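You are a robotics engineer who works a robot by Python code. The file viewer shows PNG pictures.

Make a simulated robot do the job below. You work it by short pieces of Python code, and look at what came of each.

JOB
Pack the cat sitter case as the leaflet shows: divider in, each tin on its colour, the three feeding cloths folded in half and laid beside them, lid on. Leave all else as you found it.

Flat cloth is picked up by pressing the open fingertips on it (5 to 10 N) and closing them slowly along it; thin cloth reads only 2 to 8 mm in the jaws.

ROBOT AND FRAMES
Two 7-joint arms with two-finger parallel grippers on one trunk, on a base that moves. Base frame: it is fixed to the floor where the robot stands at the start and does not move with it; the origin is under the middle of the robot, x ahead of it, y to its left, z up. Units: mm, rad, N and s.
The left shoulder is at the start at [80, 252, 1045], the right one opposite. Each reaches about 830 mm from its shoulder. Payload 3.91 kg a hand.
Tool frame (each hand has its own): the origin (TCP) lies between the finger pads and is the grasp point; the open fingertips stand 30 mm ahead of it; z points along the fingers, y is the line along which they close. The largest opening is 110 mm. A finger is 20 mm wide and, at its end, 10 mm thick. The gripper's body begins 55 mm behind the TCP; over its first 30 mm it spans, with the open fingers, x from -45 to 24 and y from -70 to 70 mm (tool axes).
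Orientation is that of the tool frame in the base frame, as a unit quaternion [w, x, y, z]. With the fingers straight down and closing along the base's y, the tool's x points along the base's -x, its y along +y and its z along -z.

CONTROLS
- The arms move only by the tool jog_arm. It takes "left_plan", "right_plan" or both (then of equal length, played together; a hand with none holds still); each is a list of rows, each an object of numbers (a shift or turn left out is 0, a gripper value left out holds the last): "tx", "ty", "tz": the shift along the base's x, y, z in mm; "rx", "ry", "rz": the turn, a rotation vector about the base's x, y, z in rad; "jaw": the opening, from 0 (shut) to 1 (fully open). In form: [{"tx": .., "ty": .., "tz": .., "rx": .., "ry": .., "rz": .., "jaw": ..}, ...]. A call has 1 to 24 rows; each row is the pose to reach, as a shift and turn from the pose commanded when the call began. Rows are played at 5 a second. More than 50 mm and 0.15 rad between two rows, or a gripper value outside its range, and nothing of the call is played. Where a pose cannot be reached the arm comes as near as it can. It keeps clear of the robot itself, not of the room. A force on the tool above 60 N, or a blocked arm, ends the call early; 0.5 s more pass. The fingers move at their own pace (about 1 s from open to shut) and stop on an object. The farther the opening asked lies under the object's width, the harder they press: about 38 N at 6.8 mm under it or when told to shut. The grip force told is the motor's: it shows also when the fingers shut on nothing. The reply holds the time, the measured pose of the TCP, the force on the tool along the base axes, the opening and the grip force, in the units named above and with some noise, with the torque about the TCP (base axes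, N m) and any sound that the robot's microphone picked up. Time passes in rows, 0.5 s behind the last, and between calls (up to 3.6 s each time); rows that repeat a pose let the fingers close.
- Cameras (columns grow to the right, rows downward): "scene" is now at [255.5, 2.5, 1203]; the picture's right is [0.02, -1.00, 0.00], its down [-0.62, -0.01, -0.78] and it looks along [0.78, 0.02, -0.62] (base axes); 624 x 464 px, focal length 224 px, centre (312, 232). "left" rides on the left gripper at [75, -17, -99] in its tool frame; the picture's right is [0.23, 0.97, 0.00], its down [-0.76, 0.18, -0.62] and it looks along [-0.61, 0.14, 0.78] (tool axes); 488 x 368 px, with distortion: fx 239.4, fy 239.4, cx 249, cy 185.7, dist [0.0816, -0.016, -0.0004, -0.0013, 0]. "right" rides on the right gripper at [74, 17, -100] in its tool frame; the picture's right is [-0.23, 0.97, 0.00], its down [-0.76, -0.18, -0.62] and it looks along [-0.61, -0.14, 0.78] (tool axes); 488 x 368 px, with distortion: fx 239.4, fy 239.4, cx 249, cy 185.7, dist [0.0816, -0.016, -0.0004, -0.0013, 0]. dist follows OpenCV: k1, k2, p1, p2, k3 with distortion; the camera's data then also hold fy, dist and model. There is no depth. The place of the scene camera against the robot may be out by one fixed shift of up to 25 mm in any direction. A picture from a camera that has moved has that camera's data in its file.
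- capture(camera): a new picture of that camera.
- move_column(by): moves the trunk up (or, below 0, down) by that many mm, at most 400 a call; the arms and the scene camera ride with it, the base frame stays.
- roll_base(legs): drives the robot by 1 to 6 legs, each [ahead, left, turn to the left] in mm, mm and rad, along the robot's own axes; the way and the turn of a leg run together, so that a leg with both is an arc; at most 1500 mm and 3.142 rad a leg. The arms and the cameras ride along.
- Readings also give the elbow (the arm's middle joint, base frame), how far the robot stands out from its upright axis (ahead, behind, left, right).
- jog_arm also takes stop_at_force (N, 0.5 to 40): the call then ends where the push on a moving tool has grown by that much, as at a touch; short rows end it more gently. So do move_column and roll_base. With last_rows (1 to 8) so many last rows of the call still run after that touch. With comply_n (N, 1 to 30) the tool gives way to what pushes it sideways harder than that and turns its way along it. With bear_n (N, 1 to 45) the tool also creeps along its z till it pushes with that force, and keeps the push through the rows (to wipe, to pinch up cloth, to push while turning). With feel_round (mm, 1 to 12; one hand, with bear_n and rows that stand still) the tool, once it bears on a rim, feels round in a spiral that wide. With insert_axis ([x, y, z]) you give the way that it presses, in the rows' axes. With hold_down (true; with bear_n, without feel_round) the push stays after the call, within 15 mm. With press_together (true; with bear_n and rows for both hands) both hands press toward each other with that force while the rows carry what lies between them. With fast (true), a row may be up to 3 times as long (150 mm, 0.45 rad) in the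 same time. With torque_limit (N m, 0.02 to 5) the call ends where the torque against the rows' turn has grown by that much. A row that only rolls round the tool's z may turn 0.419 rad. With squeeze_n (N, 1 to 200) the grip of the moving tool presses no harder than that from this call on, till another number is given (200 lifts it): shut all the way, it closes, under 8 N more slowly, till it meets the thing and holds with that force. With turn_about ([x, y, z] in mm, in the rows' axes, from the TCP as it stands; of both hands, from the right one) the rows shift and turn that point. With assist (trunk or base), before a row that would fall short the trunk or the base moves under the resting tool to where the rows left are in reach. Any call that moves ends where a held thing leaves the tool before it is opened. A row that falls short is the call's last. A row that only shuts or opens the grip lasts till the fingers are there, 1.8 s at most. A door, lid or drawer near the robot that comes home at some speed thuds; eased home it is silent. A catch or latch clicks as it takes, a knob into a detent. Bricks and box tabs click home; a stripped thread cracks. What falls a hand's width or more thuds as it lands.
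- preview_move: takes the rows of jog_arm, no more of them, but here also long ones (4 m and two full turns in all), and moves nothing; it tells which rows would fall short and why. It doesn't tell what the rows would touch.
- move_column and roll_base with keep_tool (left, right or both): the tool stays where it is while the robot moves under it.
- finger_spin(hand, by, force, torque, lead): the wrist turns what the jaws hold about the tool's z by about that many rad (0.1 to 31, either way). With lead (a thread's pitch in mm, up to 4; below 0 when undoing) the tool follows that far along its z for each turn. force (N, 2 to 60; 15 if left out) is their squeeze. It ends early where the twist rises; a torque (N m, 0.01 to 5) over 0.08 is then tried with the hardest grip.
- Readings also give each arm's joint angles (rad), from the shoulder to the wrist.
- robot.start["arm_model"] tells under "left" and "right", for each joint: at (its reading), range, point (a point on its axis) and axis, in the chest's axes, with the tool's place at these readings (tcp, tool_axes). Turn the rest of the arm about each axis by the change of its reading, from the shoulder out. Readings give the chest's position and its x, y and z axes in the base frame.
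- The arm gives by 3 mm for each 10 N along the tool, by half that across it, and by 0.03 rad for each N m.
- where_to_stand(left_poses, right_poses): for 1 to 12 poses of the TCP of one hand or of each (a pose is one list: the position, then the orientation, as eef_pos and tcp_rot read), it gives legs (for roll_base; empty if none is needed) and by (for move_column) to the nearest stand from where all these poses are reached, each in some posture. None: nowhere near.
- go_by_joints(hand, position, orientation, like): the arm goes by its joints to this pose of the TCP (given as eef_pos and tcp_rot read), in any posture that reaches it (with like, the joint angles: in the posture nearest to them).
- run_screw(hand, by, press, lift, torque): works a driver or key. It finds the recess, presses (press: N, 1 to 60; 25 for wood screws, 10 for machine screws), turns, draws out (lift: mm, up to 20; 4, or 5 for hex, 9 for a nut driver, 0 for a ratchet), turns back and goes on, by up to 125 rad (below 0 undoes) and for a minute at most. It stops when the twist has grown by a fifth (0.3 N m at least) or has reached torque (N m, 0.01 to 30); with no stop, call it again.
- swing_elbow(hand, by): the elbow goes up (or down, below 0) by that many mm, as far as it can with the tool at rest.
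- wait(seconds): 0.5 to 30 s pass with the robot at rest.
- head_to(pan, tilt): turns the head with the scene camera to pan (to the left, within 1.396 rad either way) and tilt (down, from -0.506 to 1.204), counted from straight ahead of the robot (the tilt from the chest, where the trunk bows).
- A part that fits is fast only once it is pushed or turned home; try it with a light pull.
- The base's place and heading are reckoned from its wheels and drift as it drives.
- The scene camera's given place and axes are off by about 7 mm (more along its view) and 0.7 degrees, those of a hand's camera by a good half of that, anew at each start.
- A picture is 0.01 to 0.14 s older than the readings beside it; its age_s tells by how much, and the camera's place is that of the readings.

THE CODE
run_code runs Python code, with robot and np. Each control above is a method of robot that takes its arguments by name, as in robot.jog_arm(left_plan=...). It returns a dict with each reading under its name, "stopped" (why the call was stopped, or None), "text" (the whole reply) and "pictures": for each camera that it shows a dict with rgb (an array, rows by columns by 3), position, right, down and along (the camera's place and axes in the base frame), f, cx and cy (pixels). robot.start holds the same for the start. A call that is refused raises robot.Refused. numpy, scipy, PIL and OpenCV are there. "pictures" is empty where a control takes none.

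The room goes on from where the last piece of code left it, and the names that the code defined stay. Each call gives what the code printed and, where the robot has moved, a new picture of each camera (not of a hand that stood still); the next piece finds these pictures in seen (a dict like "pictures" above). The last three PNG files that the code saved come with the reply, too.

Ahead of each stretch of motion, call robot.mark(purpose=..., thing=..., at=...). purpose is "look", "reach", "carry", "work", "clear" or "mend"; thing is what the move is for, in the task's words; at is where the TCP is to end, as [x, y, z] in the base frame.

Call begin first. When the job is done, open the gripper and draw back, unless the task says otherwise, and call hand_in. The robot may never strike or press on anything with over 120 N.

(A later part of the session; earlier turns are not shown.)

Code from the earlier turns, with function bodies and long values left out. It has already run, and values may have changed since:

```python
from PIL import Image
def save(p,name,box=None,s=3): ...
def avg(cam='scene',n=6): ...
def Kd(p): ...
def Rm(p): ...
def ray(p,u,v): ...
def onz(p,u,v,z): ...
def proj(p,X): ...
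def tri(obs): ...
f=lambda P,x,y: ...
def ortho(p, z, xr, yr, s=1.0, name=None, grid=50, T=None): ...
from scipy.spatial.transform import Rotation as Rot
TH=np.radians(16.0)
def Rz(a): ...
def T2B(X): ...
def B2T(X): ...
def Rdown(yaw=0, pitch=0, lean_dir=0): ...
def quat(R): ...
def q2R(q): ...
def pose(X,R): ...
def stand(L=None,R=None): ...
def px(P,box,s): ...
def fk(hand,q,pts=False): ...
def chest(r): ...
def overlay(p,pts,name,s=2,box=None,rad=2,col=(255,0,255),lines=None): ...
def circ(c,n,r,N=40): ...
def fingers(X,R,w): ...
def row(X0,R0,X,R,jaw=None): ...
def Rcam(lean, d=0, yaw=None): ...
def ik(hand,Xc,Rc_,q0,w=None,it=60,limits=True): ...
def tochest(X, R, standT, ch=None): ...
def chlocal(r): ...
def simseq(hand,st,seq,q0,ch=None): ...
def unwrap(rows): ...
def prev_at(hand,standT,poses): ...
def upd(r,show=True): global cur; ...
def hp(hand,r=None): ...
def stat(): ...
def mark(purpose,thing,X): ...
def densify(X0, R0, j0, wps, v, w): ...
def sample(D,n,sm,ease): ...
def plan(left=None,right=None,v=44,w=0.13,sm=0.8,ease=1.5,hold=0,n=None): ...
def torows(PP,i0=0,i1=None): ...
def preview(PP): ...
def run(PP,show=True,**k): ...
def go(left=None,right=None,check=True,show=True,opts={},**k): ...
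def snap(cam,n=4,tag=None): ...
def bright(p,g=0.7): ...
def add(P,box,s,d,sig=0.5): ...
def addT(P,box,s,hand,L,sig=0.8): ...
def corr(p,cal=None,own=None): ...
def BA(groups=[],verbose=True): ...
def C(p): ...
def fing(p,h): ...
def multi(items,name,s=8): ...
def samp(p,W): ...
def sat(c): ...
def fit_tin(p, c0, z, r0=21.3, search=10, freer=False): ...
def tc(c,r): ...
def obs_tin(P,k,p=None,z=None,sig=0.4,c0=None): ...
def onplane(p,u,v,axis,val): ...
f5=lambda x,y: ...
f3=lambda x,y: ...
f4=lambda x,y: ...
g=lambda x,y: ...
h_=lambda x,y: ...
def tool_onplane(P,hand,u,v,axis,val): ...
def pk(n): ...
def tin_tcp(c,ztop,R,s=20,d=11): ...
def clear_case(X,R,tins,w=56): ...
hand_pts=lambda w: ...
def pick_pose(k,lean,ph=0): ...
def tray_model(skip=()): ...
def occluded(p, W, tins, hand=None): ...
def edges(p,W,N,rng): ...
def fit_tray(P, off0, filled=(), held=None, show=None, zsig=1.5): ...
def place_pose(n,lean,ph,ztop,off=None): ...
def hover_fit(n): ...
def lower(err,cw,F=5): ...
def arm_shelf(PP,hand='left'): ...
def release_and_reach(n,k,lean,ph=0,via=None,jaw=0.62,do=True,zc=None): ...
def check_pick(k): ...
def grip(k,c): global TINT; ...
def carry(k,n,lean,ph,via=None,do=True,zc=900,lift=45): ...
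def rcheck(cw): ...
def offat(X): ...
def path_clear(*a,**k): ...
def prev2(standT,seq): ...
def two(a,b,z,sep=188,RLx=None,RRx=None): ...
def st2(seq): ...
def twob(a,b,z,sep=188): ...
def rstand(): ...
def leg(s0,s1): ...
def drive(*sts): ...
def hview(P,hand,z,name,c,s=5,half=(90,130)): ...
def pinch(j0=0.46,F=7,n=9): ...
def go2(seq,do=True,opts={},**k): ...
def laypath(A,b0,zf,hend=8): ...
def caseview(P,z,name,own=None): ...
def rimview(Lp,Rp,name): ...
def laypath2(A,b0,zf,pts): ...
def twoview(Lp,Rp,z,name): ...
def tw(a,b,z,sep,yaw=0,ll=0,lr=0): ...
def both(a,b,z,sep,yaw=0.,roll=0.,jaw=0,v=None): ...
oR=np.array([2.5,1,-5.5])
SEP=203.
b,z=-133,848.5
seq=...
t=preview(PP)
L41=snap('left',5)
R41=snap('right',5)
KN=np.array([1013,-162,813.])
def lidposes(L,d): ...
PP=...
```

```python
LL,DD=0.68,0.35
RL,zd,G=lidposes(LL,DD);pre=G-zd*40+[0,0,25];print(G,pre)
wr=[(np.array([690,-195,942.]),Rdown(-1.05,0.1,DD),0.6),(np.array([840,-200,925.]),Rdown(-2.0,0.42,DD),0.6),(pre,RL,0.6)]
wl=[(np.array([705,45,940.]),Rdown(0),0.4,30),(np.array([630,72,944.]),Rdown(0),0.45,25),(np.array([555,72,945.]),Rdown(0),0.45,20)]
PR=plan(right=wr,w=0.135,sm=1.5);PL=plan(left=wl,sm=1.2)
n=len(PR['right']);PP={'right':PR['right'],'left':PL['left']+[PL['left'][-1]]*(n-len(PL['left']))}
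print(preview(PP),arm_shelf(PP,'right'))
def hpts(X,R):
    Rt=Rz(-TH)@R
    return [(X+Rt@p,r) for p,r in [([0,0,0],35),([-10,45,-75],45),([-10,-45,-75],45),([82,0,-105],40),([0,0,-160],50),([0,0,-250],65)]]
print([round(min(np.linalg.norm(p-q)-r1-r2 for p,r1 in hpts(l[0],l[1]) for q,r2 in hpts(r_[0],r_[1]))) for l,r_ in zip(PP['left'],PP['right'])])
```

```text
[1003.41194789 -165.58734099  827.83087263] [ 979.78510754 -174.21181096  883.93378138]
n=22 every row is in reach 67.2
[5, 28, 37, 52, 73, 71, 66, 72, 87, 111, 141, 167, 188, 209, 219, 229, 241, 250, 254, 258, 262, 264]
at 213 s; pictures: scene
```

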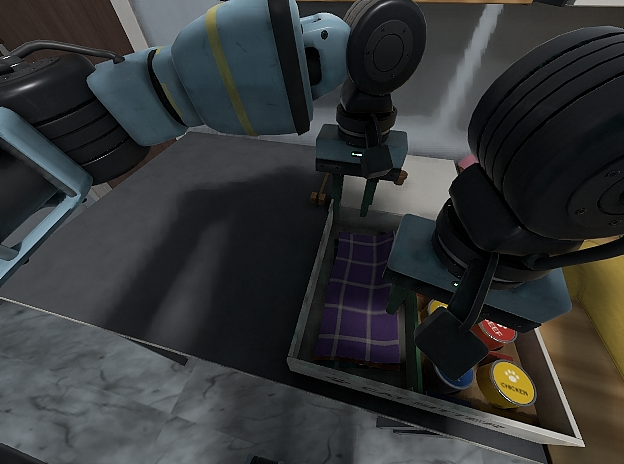

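```python
mark('reach','lid',G)
r=run(PP)
L42=snap('left',5);R42=snap('right',5);S42=snap('scene',5)
a=ortho(bright(corr(R42),0.9),788-oR[2],(830,1190),(-350,20),2,None,T=T2B,grid=20)
b_=ortho(bright(corr(R42),0.7),818-oR[2],(975,1055),(-205,-125),9,None,T=T2B,grid=5)
o=Image.new('RGB',(a.width+b_.width,a.height));o.paste(a,(0,0));o.paste(b_,(a.width,0));o.save('v.png')
```

```text
t 217.9 stopped: None
left [555.6  71.8 945. ] z [-0.003 -0.004 -1.   ] y [ 0.     1.    -0.004] F [0.1 0.2 0.4] M [-0.03  0.01  0.  ] w 50.0 ff 0.0
   q [ 2.26  0.76 -1.32  2.41  1.87 -1.72  1.68] elb [ 560.  376. 1080.]
right [ 979.6 -174.2  884. ] z [ 0.587  0.213 -0.781] y [ 0.343 -0.939  0.001] F [-0.2  0.4  0.2] M [-0.05 -0.01 -0.03] w 66.2 ff 0.1
   q [ 2.08  0.31 -1.48  1.09 -1.98  1.    0.52] elb [ 629. -410. 1024.]
left joints allow a turn about the tool's z of: [4.712, -1.396]
right joints allow a turn about the tool's z of: [2.618, -3.491]
at 218 s; pictures: scene, right, left, v.png
```

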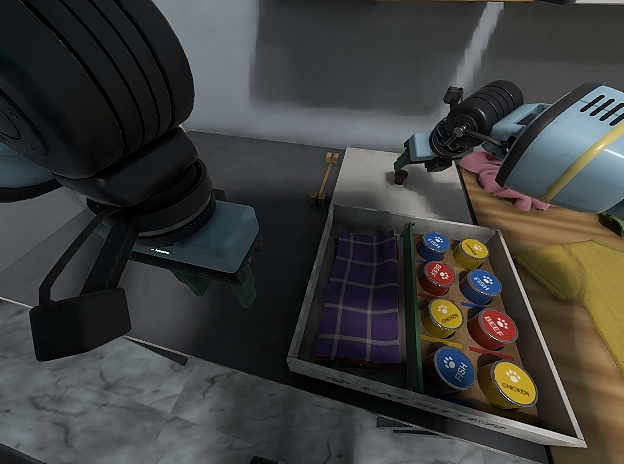

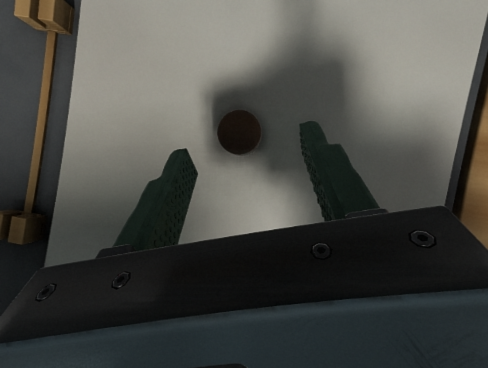

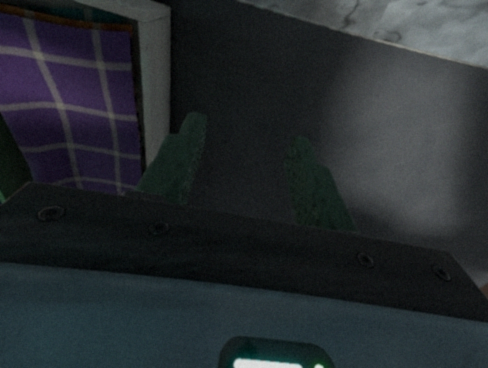

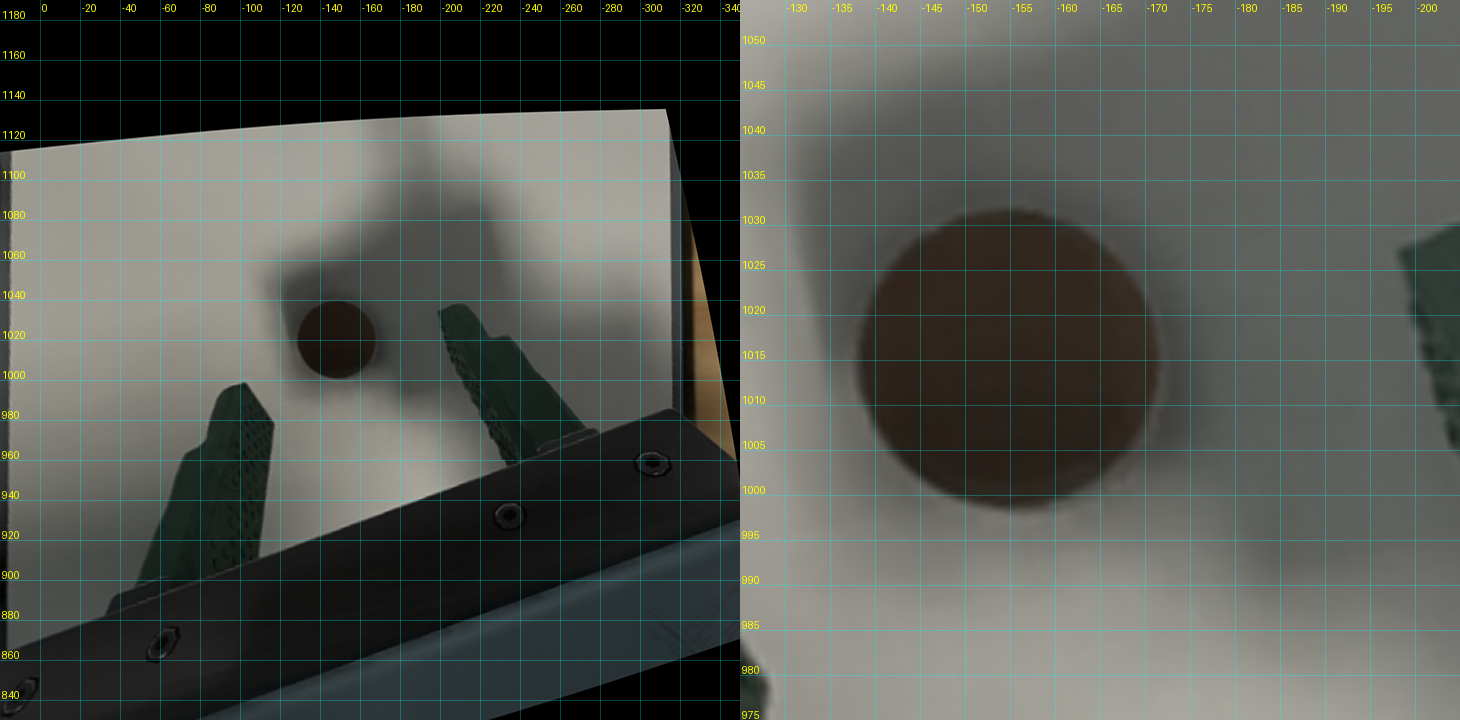

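```python
G=np.array([1006.8,-156.8,831.])
mark('reach','lid',G)
r=go(right=[(G-zd*8+[0,0,12],RL,0.52,18),(G,RL,0.48,10)],ease=1.2,sm=0.8)
r=go(right=[(G,RL,0.)],n=1,ease=0,check=False)
R43=snap('right',5);S43=snap('scene',5)
ortho(bright(corr(R43),0.9),795,(900,1190),(-350,40),3,'v.png',T=T2B,grid=20)
save(bright(S43,0.7),'s.png',(360,130,460,210),10)
```

```text
t 219.4 stopped: None
left [555.7  71.9 945. ] z [-0.003 -0.004 -1.   ] y [ 0.     1.    -0.004] F [0.1 0.3 0.6] M [-0.05  0.01  0.  ] w 50.0 ff 0.1
   q [ 2.26  0.76 -1.32  2.41  1.87 -1.72  1.68] elb [ 560.  376. 1080.]
right [1006.9 -156.6  831.2] z [ 0.593  0.215 -0.776] y [ 0.342 -0.94   0.001] F [-0.5  0.   0.4] M [-0.02 -0.03 -0.01] w 53.3 ff 0.1
   q [ 2.01  0.16 -1.48  0.82 -1.97  0.88  0.4 ] elb [ 634. -362.  998.]
right joints allow a turn about the tool's z of: [2.793, -3.316]
t 220.7 stopped: None
left [555.7  71.7 945.1] z [-0.003 -0.004 -1.   ] y [ 0.     1.    -0.004] F [0.1 0.3 0.5] M [-0.05  0.01  0.  ] w 50.0 ff 0.0
   q [ 2.26  0.76 -1.32  2.41  1.87 -1.72  1.68] elb [ 560.  376. 1080.]
right [1007.3 -157.3  830.8] z [ 0.593  0.221 -0.774] y [ 0.348 -0.937 -0.   ] F [ 0.6 -1.9  0.7] M [-0.05  0.02 -0.04] w 33.1 ff 38.2
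   q [ 2.    0.17 -1.48  0.82 -1.97  0.88  0.39] elb [ 634. -363.  998.]
right joints allow a turn about the tool's z of: [2.793, -3.316]
at 221 s; pictures: scene, right, v.png, s.png
```

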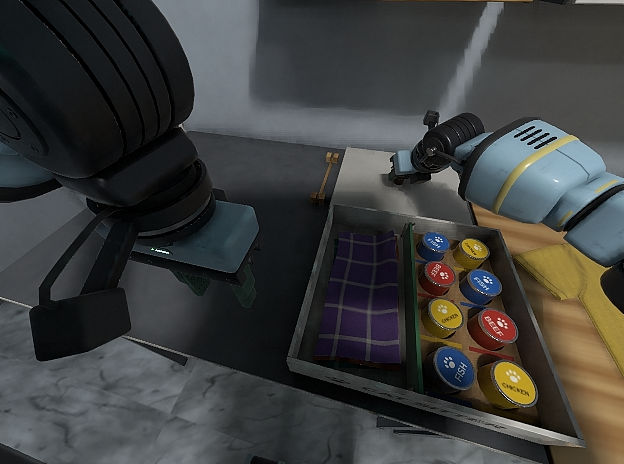

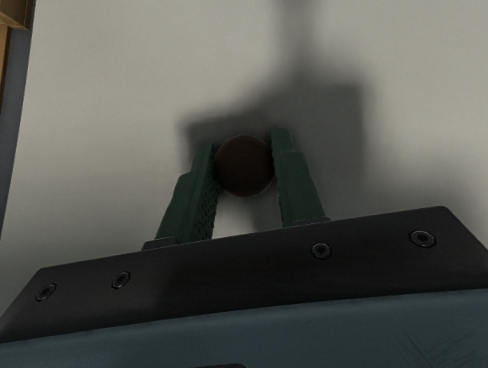

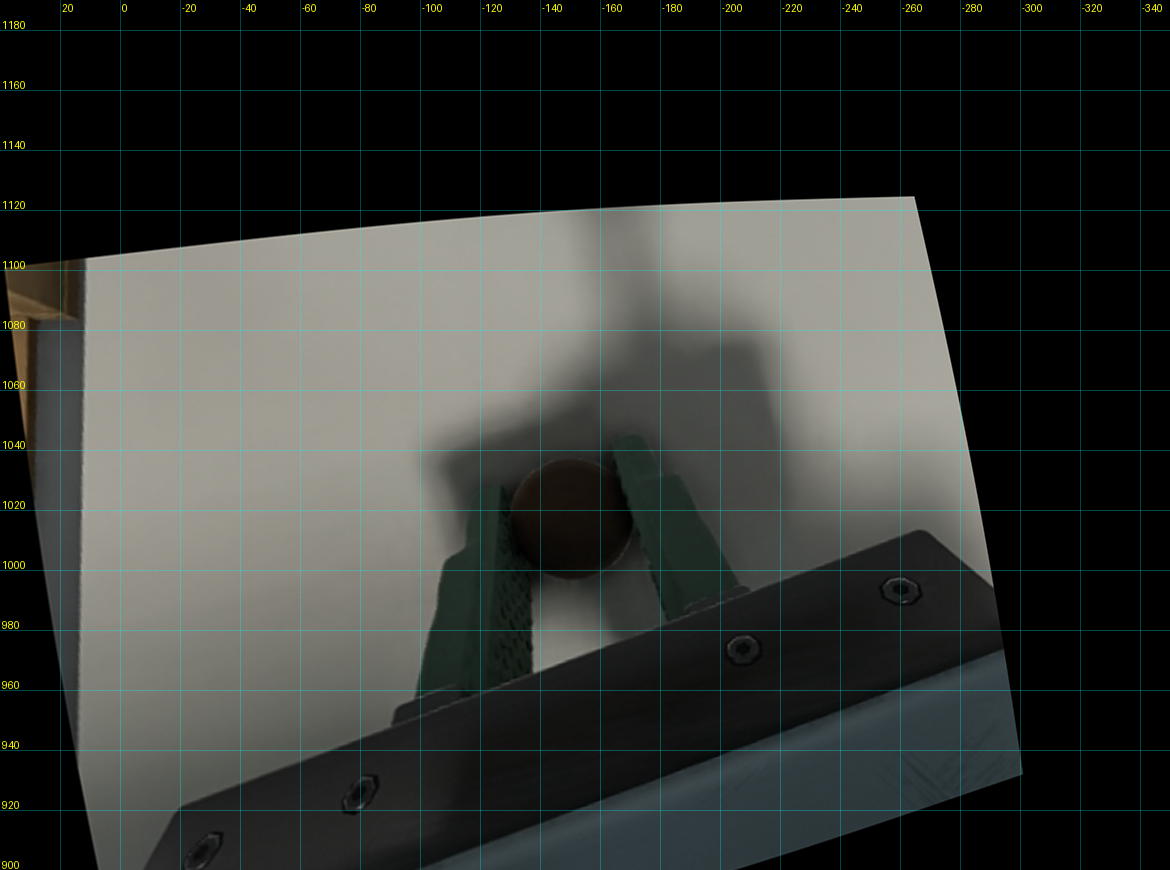

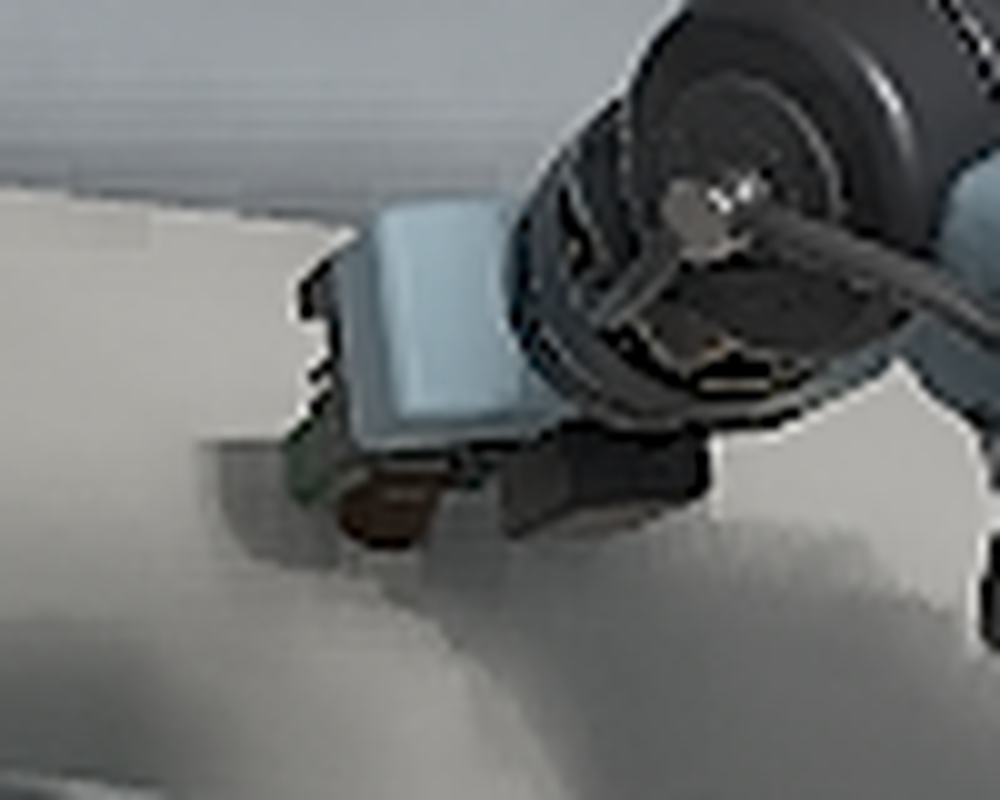

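```python
X0,R0=hp('right')
mark('carry','lid',[666,-166,893])
PP=plan(right=[(G+[-2,0,20],RL,0,9),(G+[-8,0,55],RL,0,18),(G+[-14,0,90],RL,0,18)],ease=1.5,sm=0.8)
print(preview(PP),arm_shelf(PP,'right'))
r=run(PP)
R44=snap('right',5);S44=snap('scene',5)
save(bright(S44,0.7),'s.png',(300,90,520,260),5)
ortho(bright(corr(R44),0.9),795+hp('right')[0][2]-X0[2],(900,1190),(-350,40),3,'v.png',T=T2B,grid=20)
```

```text
n=8 every row is in reach 30.5
t 222.7 stopped: None
left [555.9  71.8 944.9] z [-0.003 -0.004 -1.   ] y [ 0.     1.    -0.004] F [0.1 0.4 0.3] M [-0.06  0.01  0.  ] w 50.0 ff 0.0
   q [ 2.26  0.76 -1.32  2.41  1.87 -1.72  1.68] elb [ 560.  376. 1080.]
right [ 992.2 -155.6  920.9] z [ 0.59   0.216 -0.778] y [ 0.345 -0.939  0.001] F [ 0.   0.  -3.9] M [-0.02  0.06  0.01] w 33.1 ff 38.0
   q [ 2.14  0.22 -1.44  0.97 -1.94  1.04  0.45] elb [ 634. -382. 1042.]
right joints allow a turn about the tool's z of: [2.618, -3.491]
at 223 s; pictures: scene, right, s.png, v.png
```

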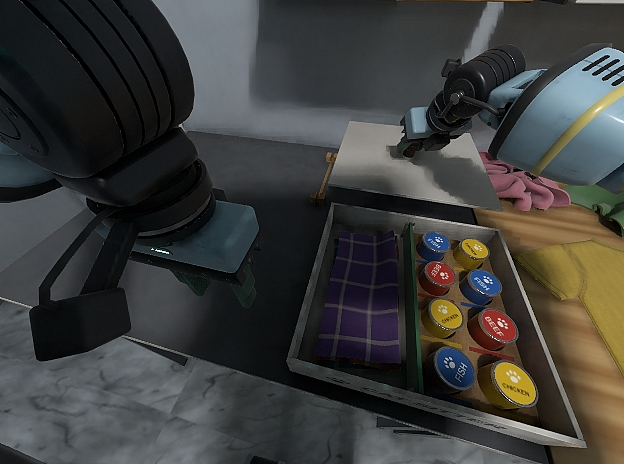

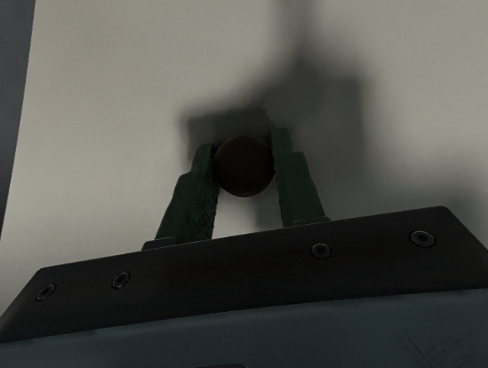

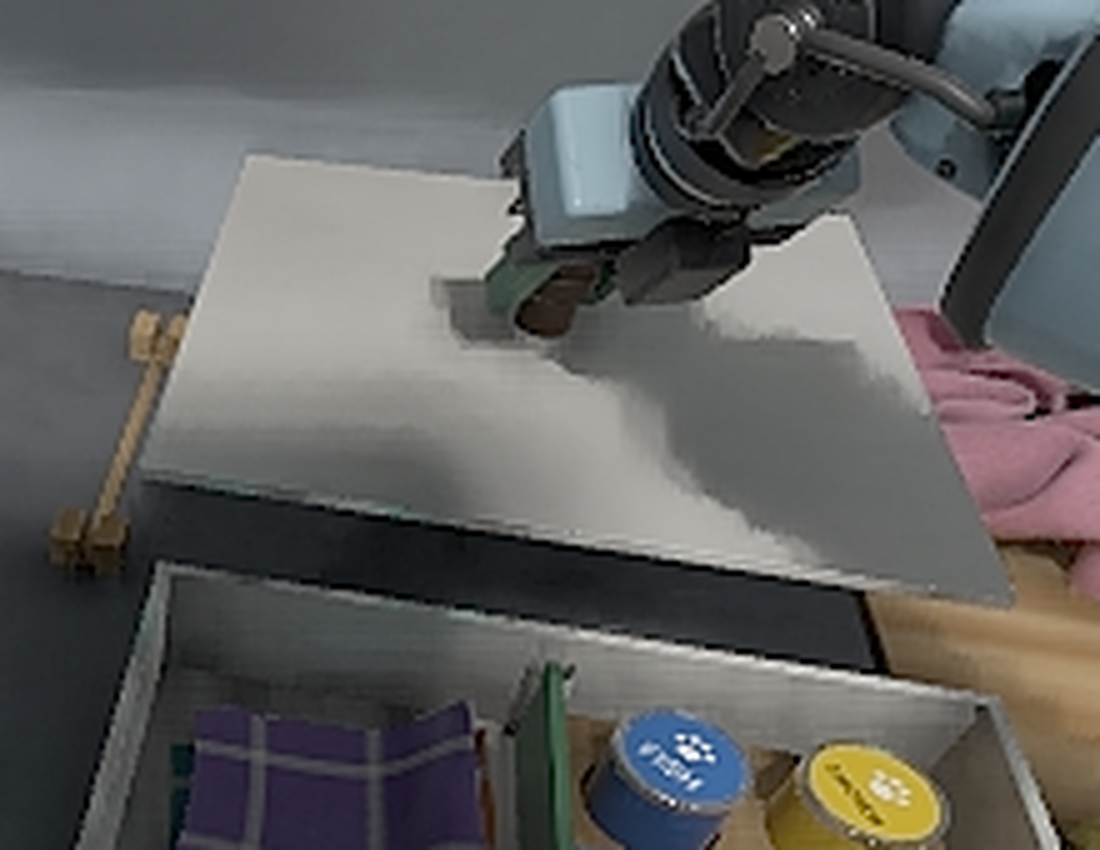

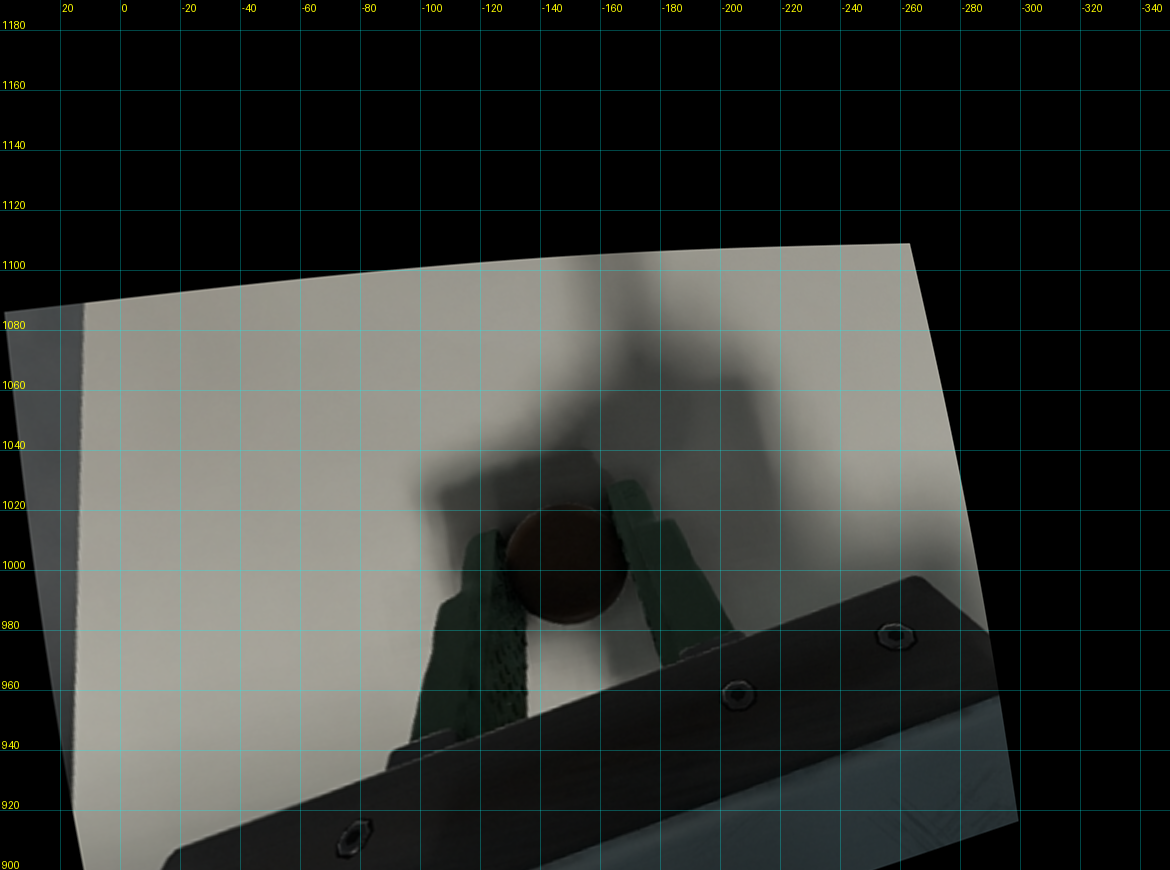

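```python
S44=snap('scene',8)
ortho(bright(corr(S44),0.7),878,(820,1180),(-350,30),3.2,'v.png',T=T2B,grid=20)
ortho(bright(corr(S44),0.7),840.5,(495,855),(-360,20),3.2,'s.png',T=T2B,grid=20)
print(B2T(np.array(corr(S44)['position'])))
```

```text
[ 468.83700783  -55.32857283 1163.10664254]
at 223 s; pictures: v.png, s.png
```

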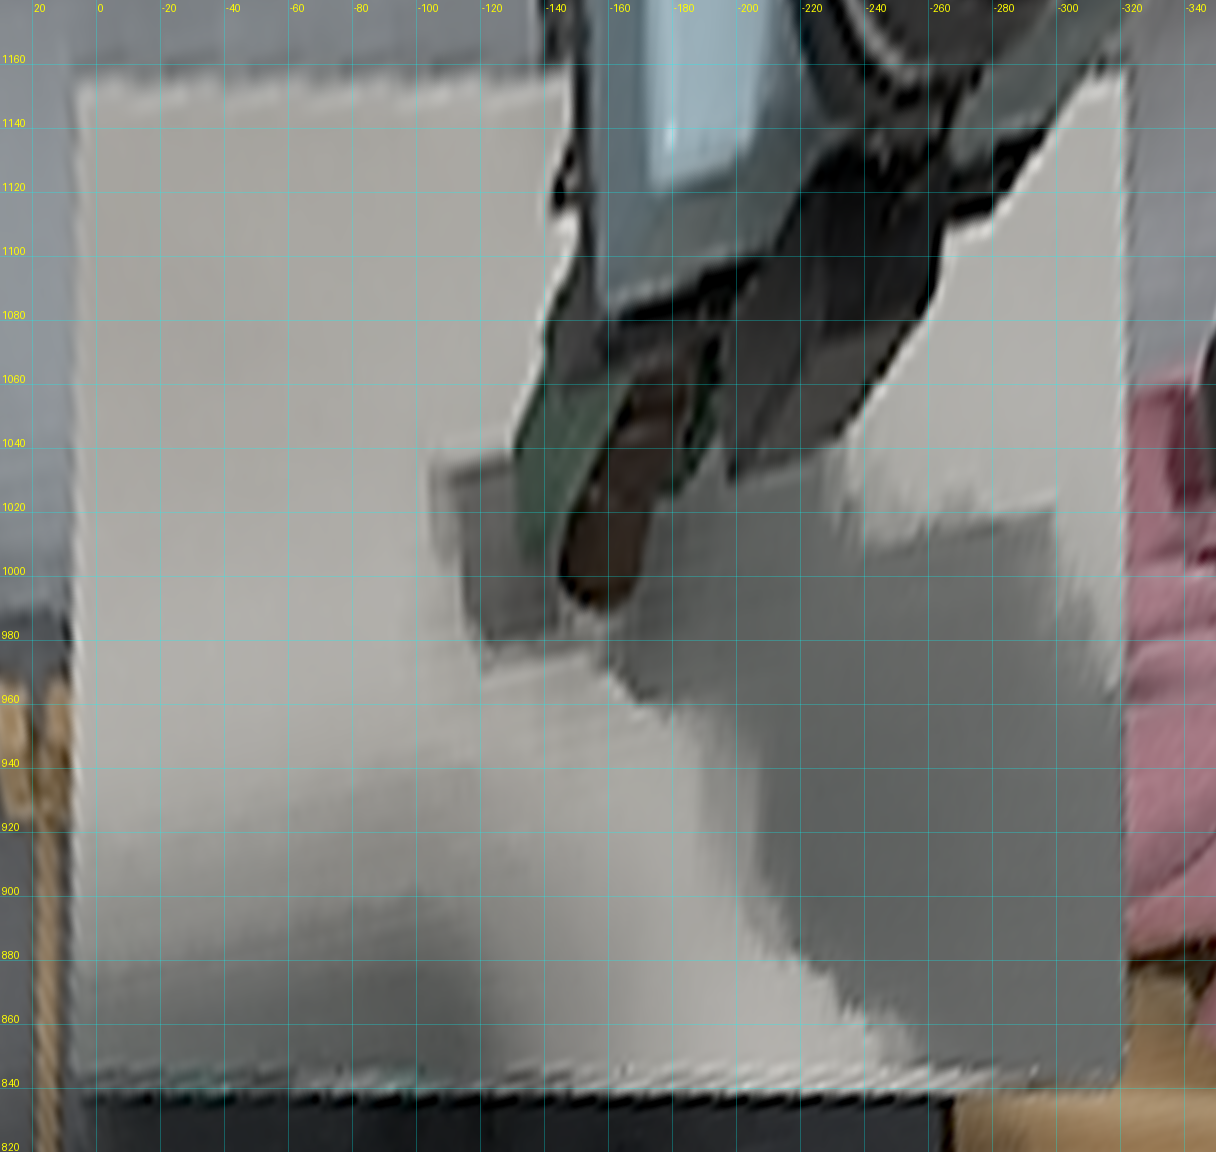

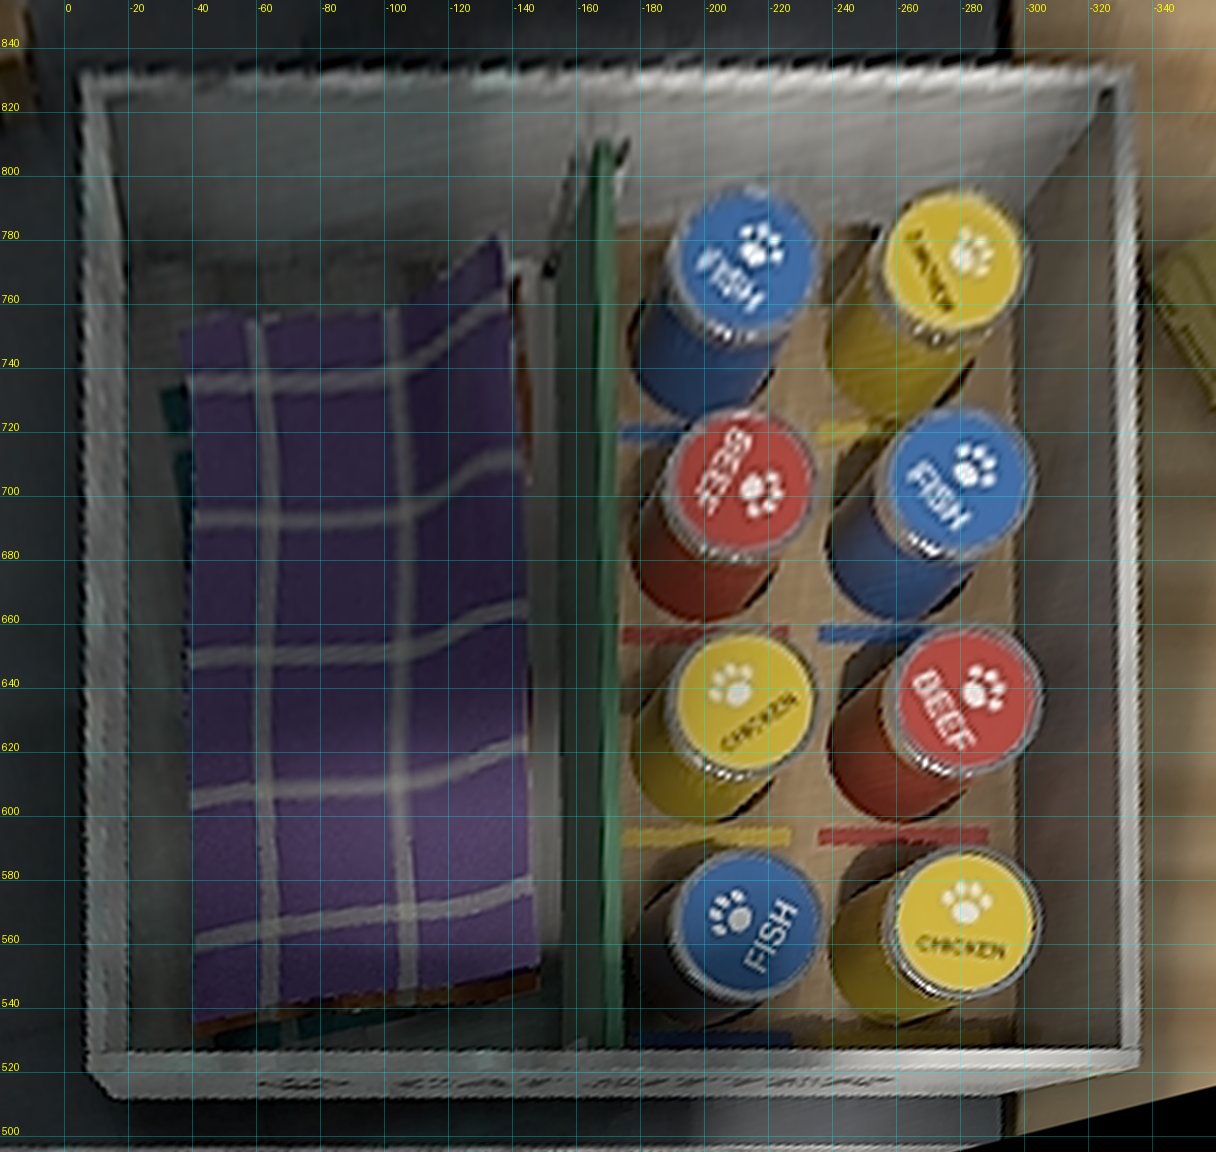

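```python
RL2=Rz(0.005)@RL
H=np.array([669.,-168.8,905])
mark('carry','lid',[669,-168.8,888])
PP=plan(right=[(np.array([730,-167,920.]),RL2,0,34),(H+[14,0,8],RL2,0,22),(H,RL2,0,10)],ease=2.5,sm=1.0)
t=preview(PP);print(t,arm_shelf(PP,'right'));assert 'every row' in t
r=run(PP)
L45=snap('left',8);R45=snap('right',5);S45=snap('scene',8)
ortho(bright(corr(S45),0.7),862,(495,855),(-360,20),3.2,'s.png',T=T2B,grid=20)
save(bright(L45,0.6),'l.png',(0,0,260,220),4.5)
```

```text
n=14 every row is in reach 37.3
t 225.7 stopped: None
left [555.9  71.8 945. ] z [-0.003 -0.004 -1.   ] y [ 0.     1.    -0.004] F [-0.   0.3  0.4] M [-0.04  0.    0.  ] w 50.0 ff 0.0
   q [ 2.26  0.76 -1.32  2.41  1.87 -1.72  1.68] elb [ 561.  376. 1079.]
right [ 669.2 -169.   904.7] z [ 0.585  0.216 -0.781] y [ 0.342 -0.94  -0.004] F [-0.  -0.1 -3.7] M [-0.02  0.06  0.  ] w 33.1 ff 38.3
   q [ 2.14  0.66 -1.52  2.42 -2.21  1.5   1.42] elb [ 585. -517. 1041.]
right joints allow a turn about the tool's z of: [2.094, -4.887]
at 226 s; pictures: scene, right, s.png, l.png
```

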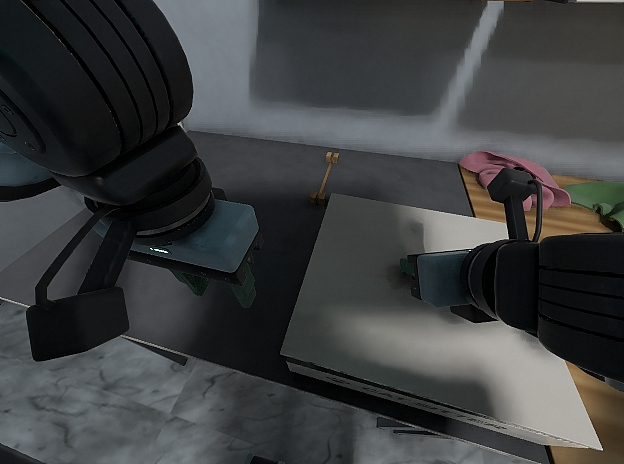

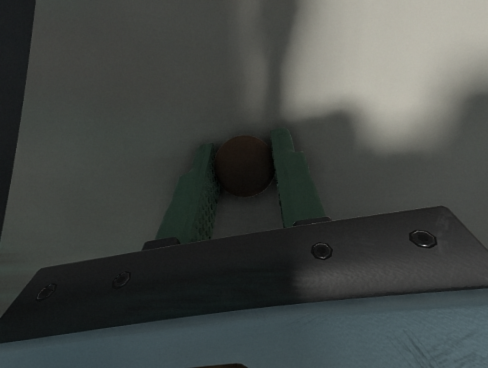

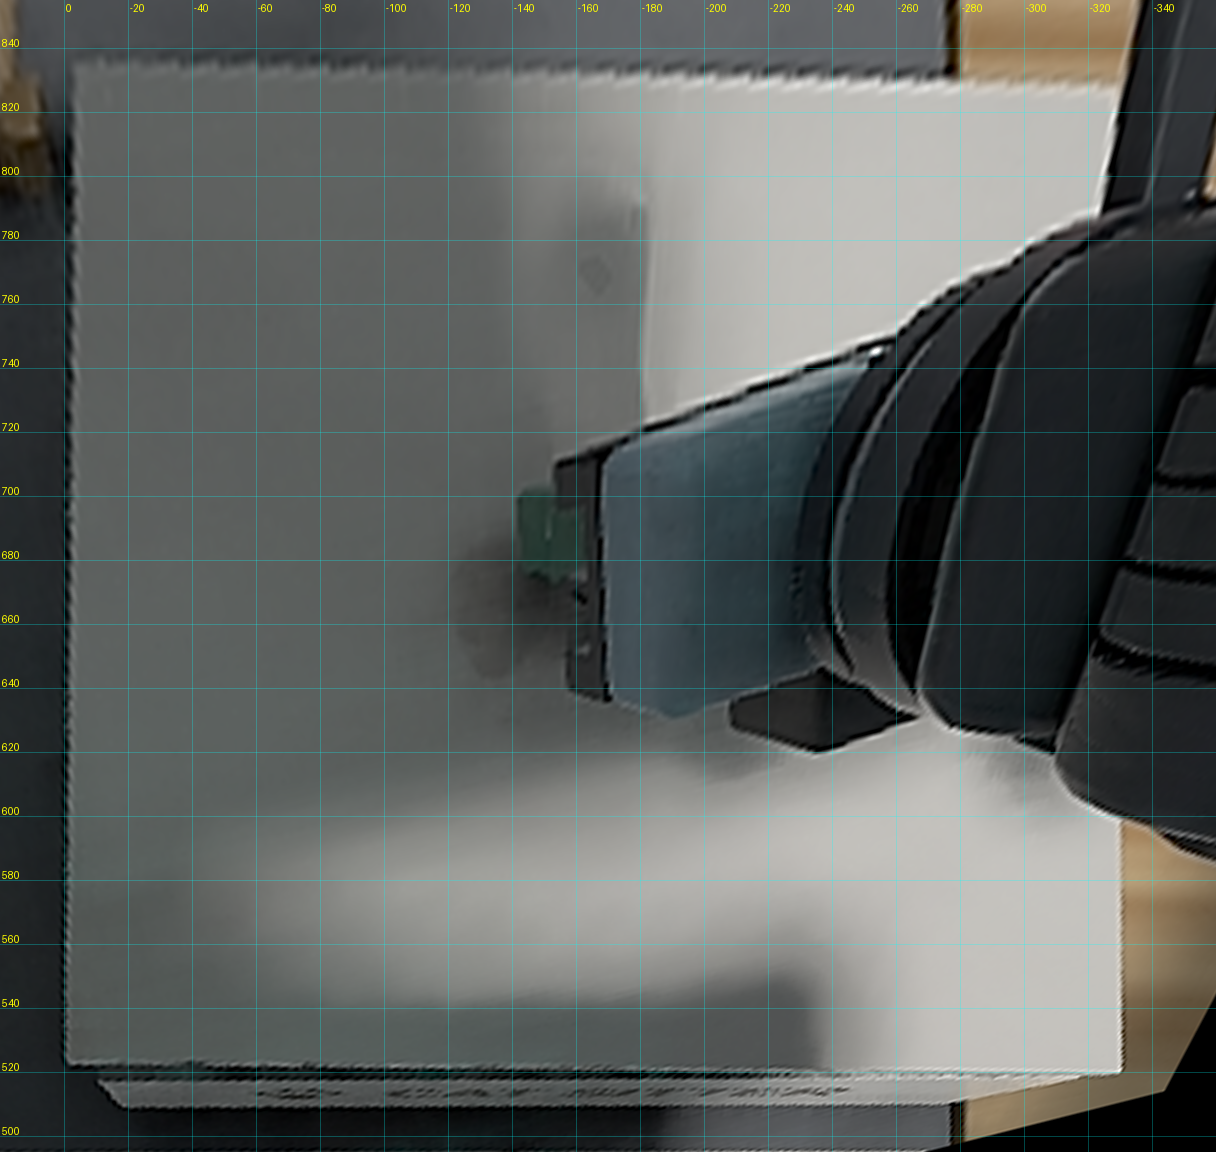

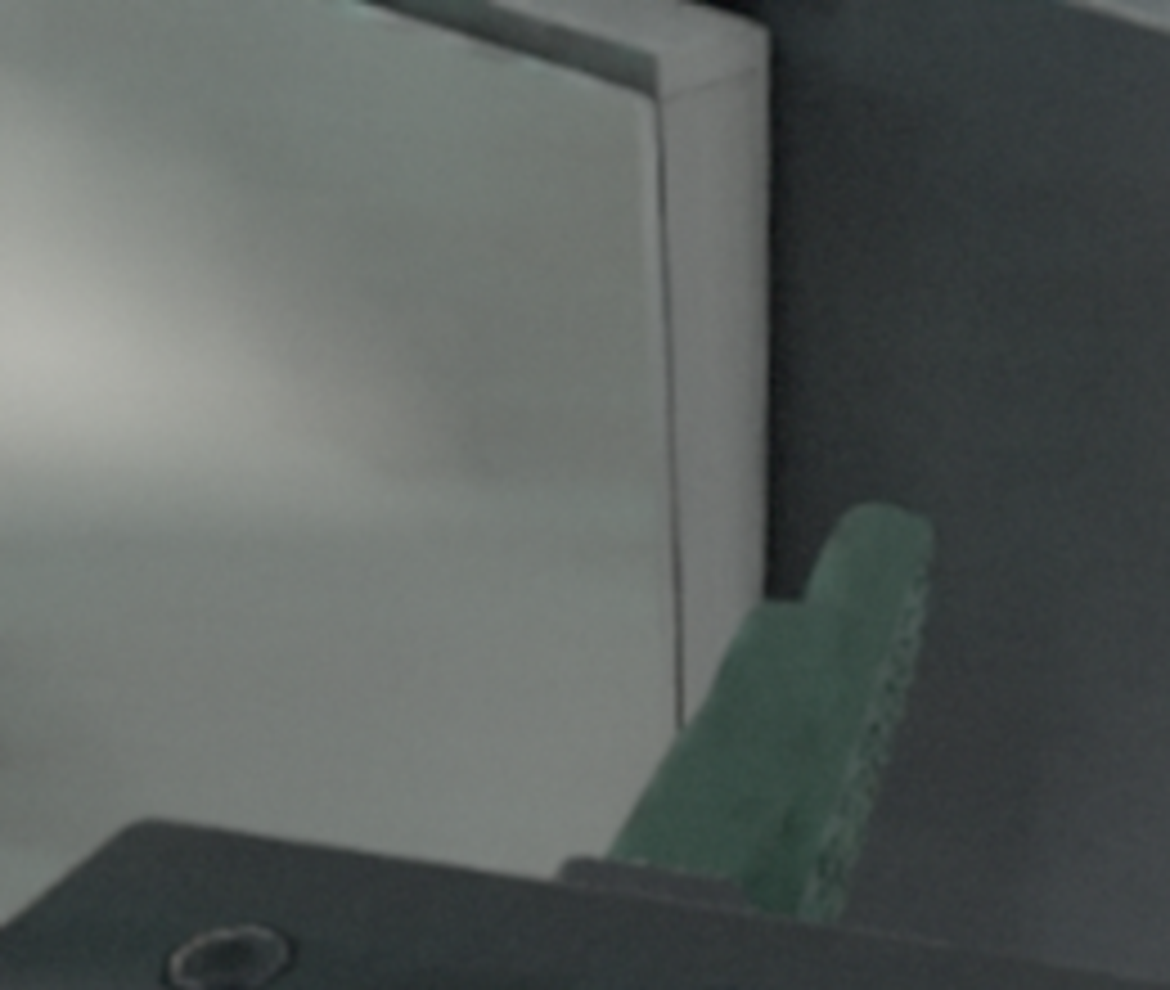

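```python
from scipy.optimize import least_squares
from scipy.ndimage import map_coordinates
def rect(pose,A,B):
    c=np.array(pose[:3]);R=Rot.from_rotvec([pose[3],pose[4],pose[5]]).as_matrix()
    return c,R
def edgepts(p,pose,A,B,spec,win=4):
    g=np.asarray(p['rgb']).astype(float).mean(2);c,R=rect(pose,A,B);out=[]
    for side,t0,t1,sign,dz,inset in spec:
        n={'L':[0,1,0],'R':[0,-1,0],'F':[1,0,0],'N':[-1,0,0]}[side];n=np.array(n,float);tt=np.array([1.,0,0]) if side in 'LR' else np.array([0,1.,0])
        half=(B if side in 'LR' else A)/2-inset
        for t in np.arange(t0,t1+1e-6,15):
            ds=np.arange(-win,win+.01,0.1);ts=np.linspace(-7,7,29)
            P=(n*half)[None,None]+ds[:,None,None]*n+(t+ts)[None,:,None]*tt+np.array([0,0,dz])
            uv=proj(p,T2B(P.reshape(-1,3)@R.T+c))
            I=map_coordinates(g,[uv[:,1],uv[:,0]],order=3,mode='nearest').reshape(len(ds),-1).mean(1)
            gr=np.gradient(I)*sign;k=np.argmax(gr)
            if 0<k<len(ds)-1:
                W=(n*(half+ds[k])+t*tt+[0,0,dz])@R.T+c
                out.append((side,t,dz,inset,proj(p,T2B(W[None]))[0],ds[k],gr[k]))
    return out
def resid(p,pose,A,B,E):
    c,R=rect(pose,A,B);res=[]
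    for side,t,dz,inset,uv,_,_ in E:
        n=np.array({'L':[0,1,0],'R':[0,-1,0],'F':[1,0,0],'N':[-1,0,0]}[side],float);tt=np.array([1.,0,0]) if side in 'LR' else np.array([0,1.,0])
        half=(B if side in 'LR' else A)/2-inset
        q=proj(p,T2B(np.array([n*half+(t-3)*tt+[0,0,dz],n*half+(t+3)*tt+[0,0,dz]])@R.T+c));d=q[1]-q[0];d/=np.linalg.norm(d)
        e=uv-q[0];res.append(d[0]*e[1]-d[1]*e[0])
    return np.array(res)
pS=corr(S44);A0,B0=311.8,329.
pose0=[677.5,-170.6,840.5,0,0,0.005]
E=edgepts(pS,pose0,A0,B0,[('L',-135,135,-1,0,0),('F',-105,140,-1,0,0),('R',-135,135,-1,0,0),('N',-140,140,1,0,6)],3)
for s in 'LFRN': print(s,[round(e[5],1) for e in E if e[0]==s])
f=least_squares(lambda x:resid(pS,[x[0],x[1],840.5,x[2],x[3],x[4]],x[5],x[6],E),[677.5,-170.6,0,0,0,A0,B0],loss='soft_l1',f_scale=0.2)
print('case',f.x.round(4),np.abs(f.fun).mean());CS=f.x;A1,B1=f.x[5:]
pS2=corr(S45);print(np.array(pS2['position'])-pS['position'],np.array(pS2['along'])-pS['along'])
pose1=[677,-166.5,862,0.012,0,-0.007]
E2=edgepts(pS2,pose1,A1,B1,[('L',-135,135,-1,0,0),('F',-100,140,-1,0,0),('R',-143,-90,-1,0,0),('N',-60,140,-1,-2.5,0)],3)
for s in 'LFRN': print(s,[round(e[5],1) for e in E2 if e[0]==s])
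f=least_squares(lambda x:resid(pS2,x,A1,B1,E2),pose1,loss='soft_l1',f_scale=0.2)
print('lid',f.x.round(4),np.abs(f.fun).mean());LS=f.x
ims=[ortho(bright(corr(P_),0.6),z_,(500,660),(-110,20),5,None,T=T2B,grid=10) for P_,z_ in ((L42,840.5-3.5),(L45,863-3.5))]
o=Image.new('RGB',(ims[0].width*2,ims[0].height));o.paste(ims[0],(0,0));o.paste(ims[1],(ims[0].width,0));o.save('v.png')
print(B2T(np.array(corr(L42)['position'])),B2T(np.array(corr(L45)['position'])))
```

```text
L [np.float64(-0.2), np.float64(-0.3), np.float64(-0.3), np.float64(-0.3), np.float64(-0.2), np.float64(-0.3), np.float64(-0.3), np.float64(-0.3), np.float64(-0.4), np.float64(-0.4), np.float64(-0.6), np.float64(-0.3), np.float64(-0.4), np.float64(-0.4), np.float64(-0.4), np.float64(-0.3), np.float64(-0.5), np.float64(-0.4), np.float64(-0.5)]
F [np.float64(0.1), np.float64(0.1), np.float64(-0.2), np.float64(-0.2), np.float64(-0.1), np.float64(-0.3), np.float64(-0.6), np.float64(-0.3), np.float64(0.0), np.float64(-0.4), np.float64(-0.5), np.float64(-0.4), np.float64(-0.3), np.float64(-0.4), np.float64(-0.6), np.float64(-0.6), np.float64(-0.6)]
R [np.float64(0.4), np.float64(0.3), np.float64(0.4), np.float64(0.3), np.float64(0.3), np.float64(0.3), np.float64(0.2), np.float64(0.2), np.float64(0.2), np.float64(0.2), np.float64(0.2), np.float64(0.1), np.float64(0.2), np.float64(0.1), np.float64(0.2), np.float64(0.1), np.float64(0.2), np.float64(0.1), np.float64(-1.0)]
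N [np.float64(1.0), np.float64(1.0), np.float64(1.0), np.float64(1.0), np.float64(1.0), np.float64(0.9), np.float64(0.7), np.float64(0.6), np.float64(0.7), np.float64(0.7), np.float64(0.8), np.float64(0.8), np.float64(0.6), np.float64(0.7), np.float64(0.6), np.float64(0.6), np.float64(0.5), np.float64(0.6), np.float64(0.5)]
case [ 677.228  -170.684    -0.0025    0.0033    0.0033  312.9418  328.5124] 0.06312984059716897
[ 0.20055587  0.00053229 -0.99905873] [0.00008929 0.0000731  0.00009832]
L [np.float64(0.5), np.float64(0.6), np.float64(0.4), np.float64(0.2), np.float64(0.3), np.float64(0.2), np.float64(0.2), np.float64(0.2), np.float64(0.1), np.float64(0.0), np.float64(0.1), np.float64(0.0), np.float64(0.2), np.float64(-0.1), np.float64(0.0), np.float64(-0.2), np.float64(-0.2), np.float64(0.0), np.float64(-0.1)]
F [np.float64(-1.2), np.float64(-1.4), np.float64(-1.0), np.float64(-1.4), np.float64(-1.0), np.float64(-1.3), np.float64(-1.2), np.float64(-1.2), np.float64(-1.3), np.float64(-1.1), np.float64(-1.2), np.float64(-1.3), np.float64(-1.0), np.float64(-1.1), np.float64(-1.1), np.float64(-1.2), np.float64(-0.9)]
R [np.float64(2.5), np.float64(2.3), np.float64(2.1), np.float64(1.9)]
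N [np.float64(-0.5), np.float64(-0.4), np.float64(-0.5), np.float64(-0.5), np.float64(-0.5), np.float64(-0.7), np.float64(-0.7), np.float64(-0.8), np.float64(-0.7), np.float64(-0.7), np.float64(-0.8), np.float64(-0.9), np.float64(-0.7), np.float64(-1.0)]
lid [ 677.1215 -166.5796  862.9216    0.0122    0.0127   -0.0082] 0.05854953467791736
[ 487.53385813   56.81603824 1042.83520225] [ 487.82083643   56.7360195  1042.83398274]
at 226 s; pictures: v.png
```

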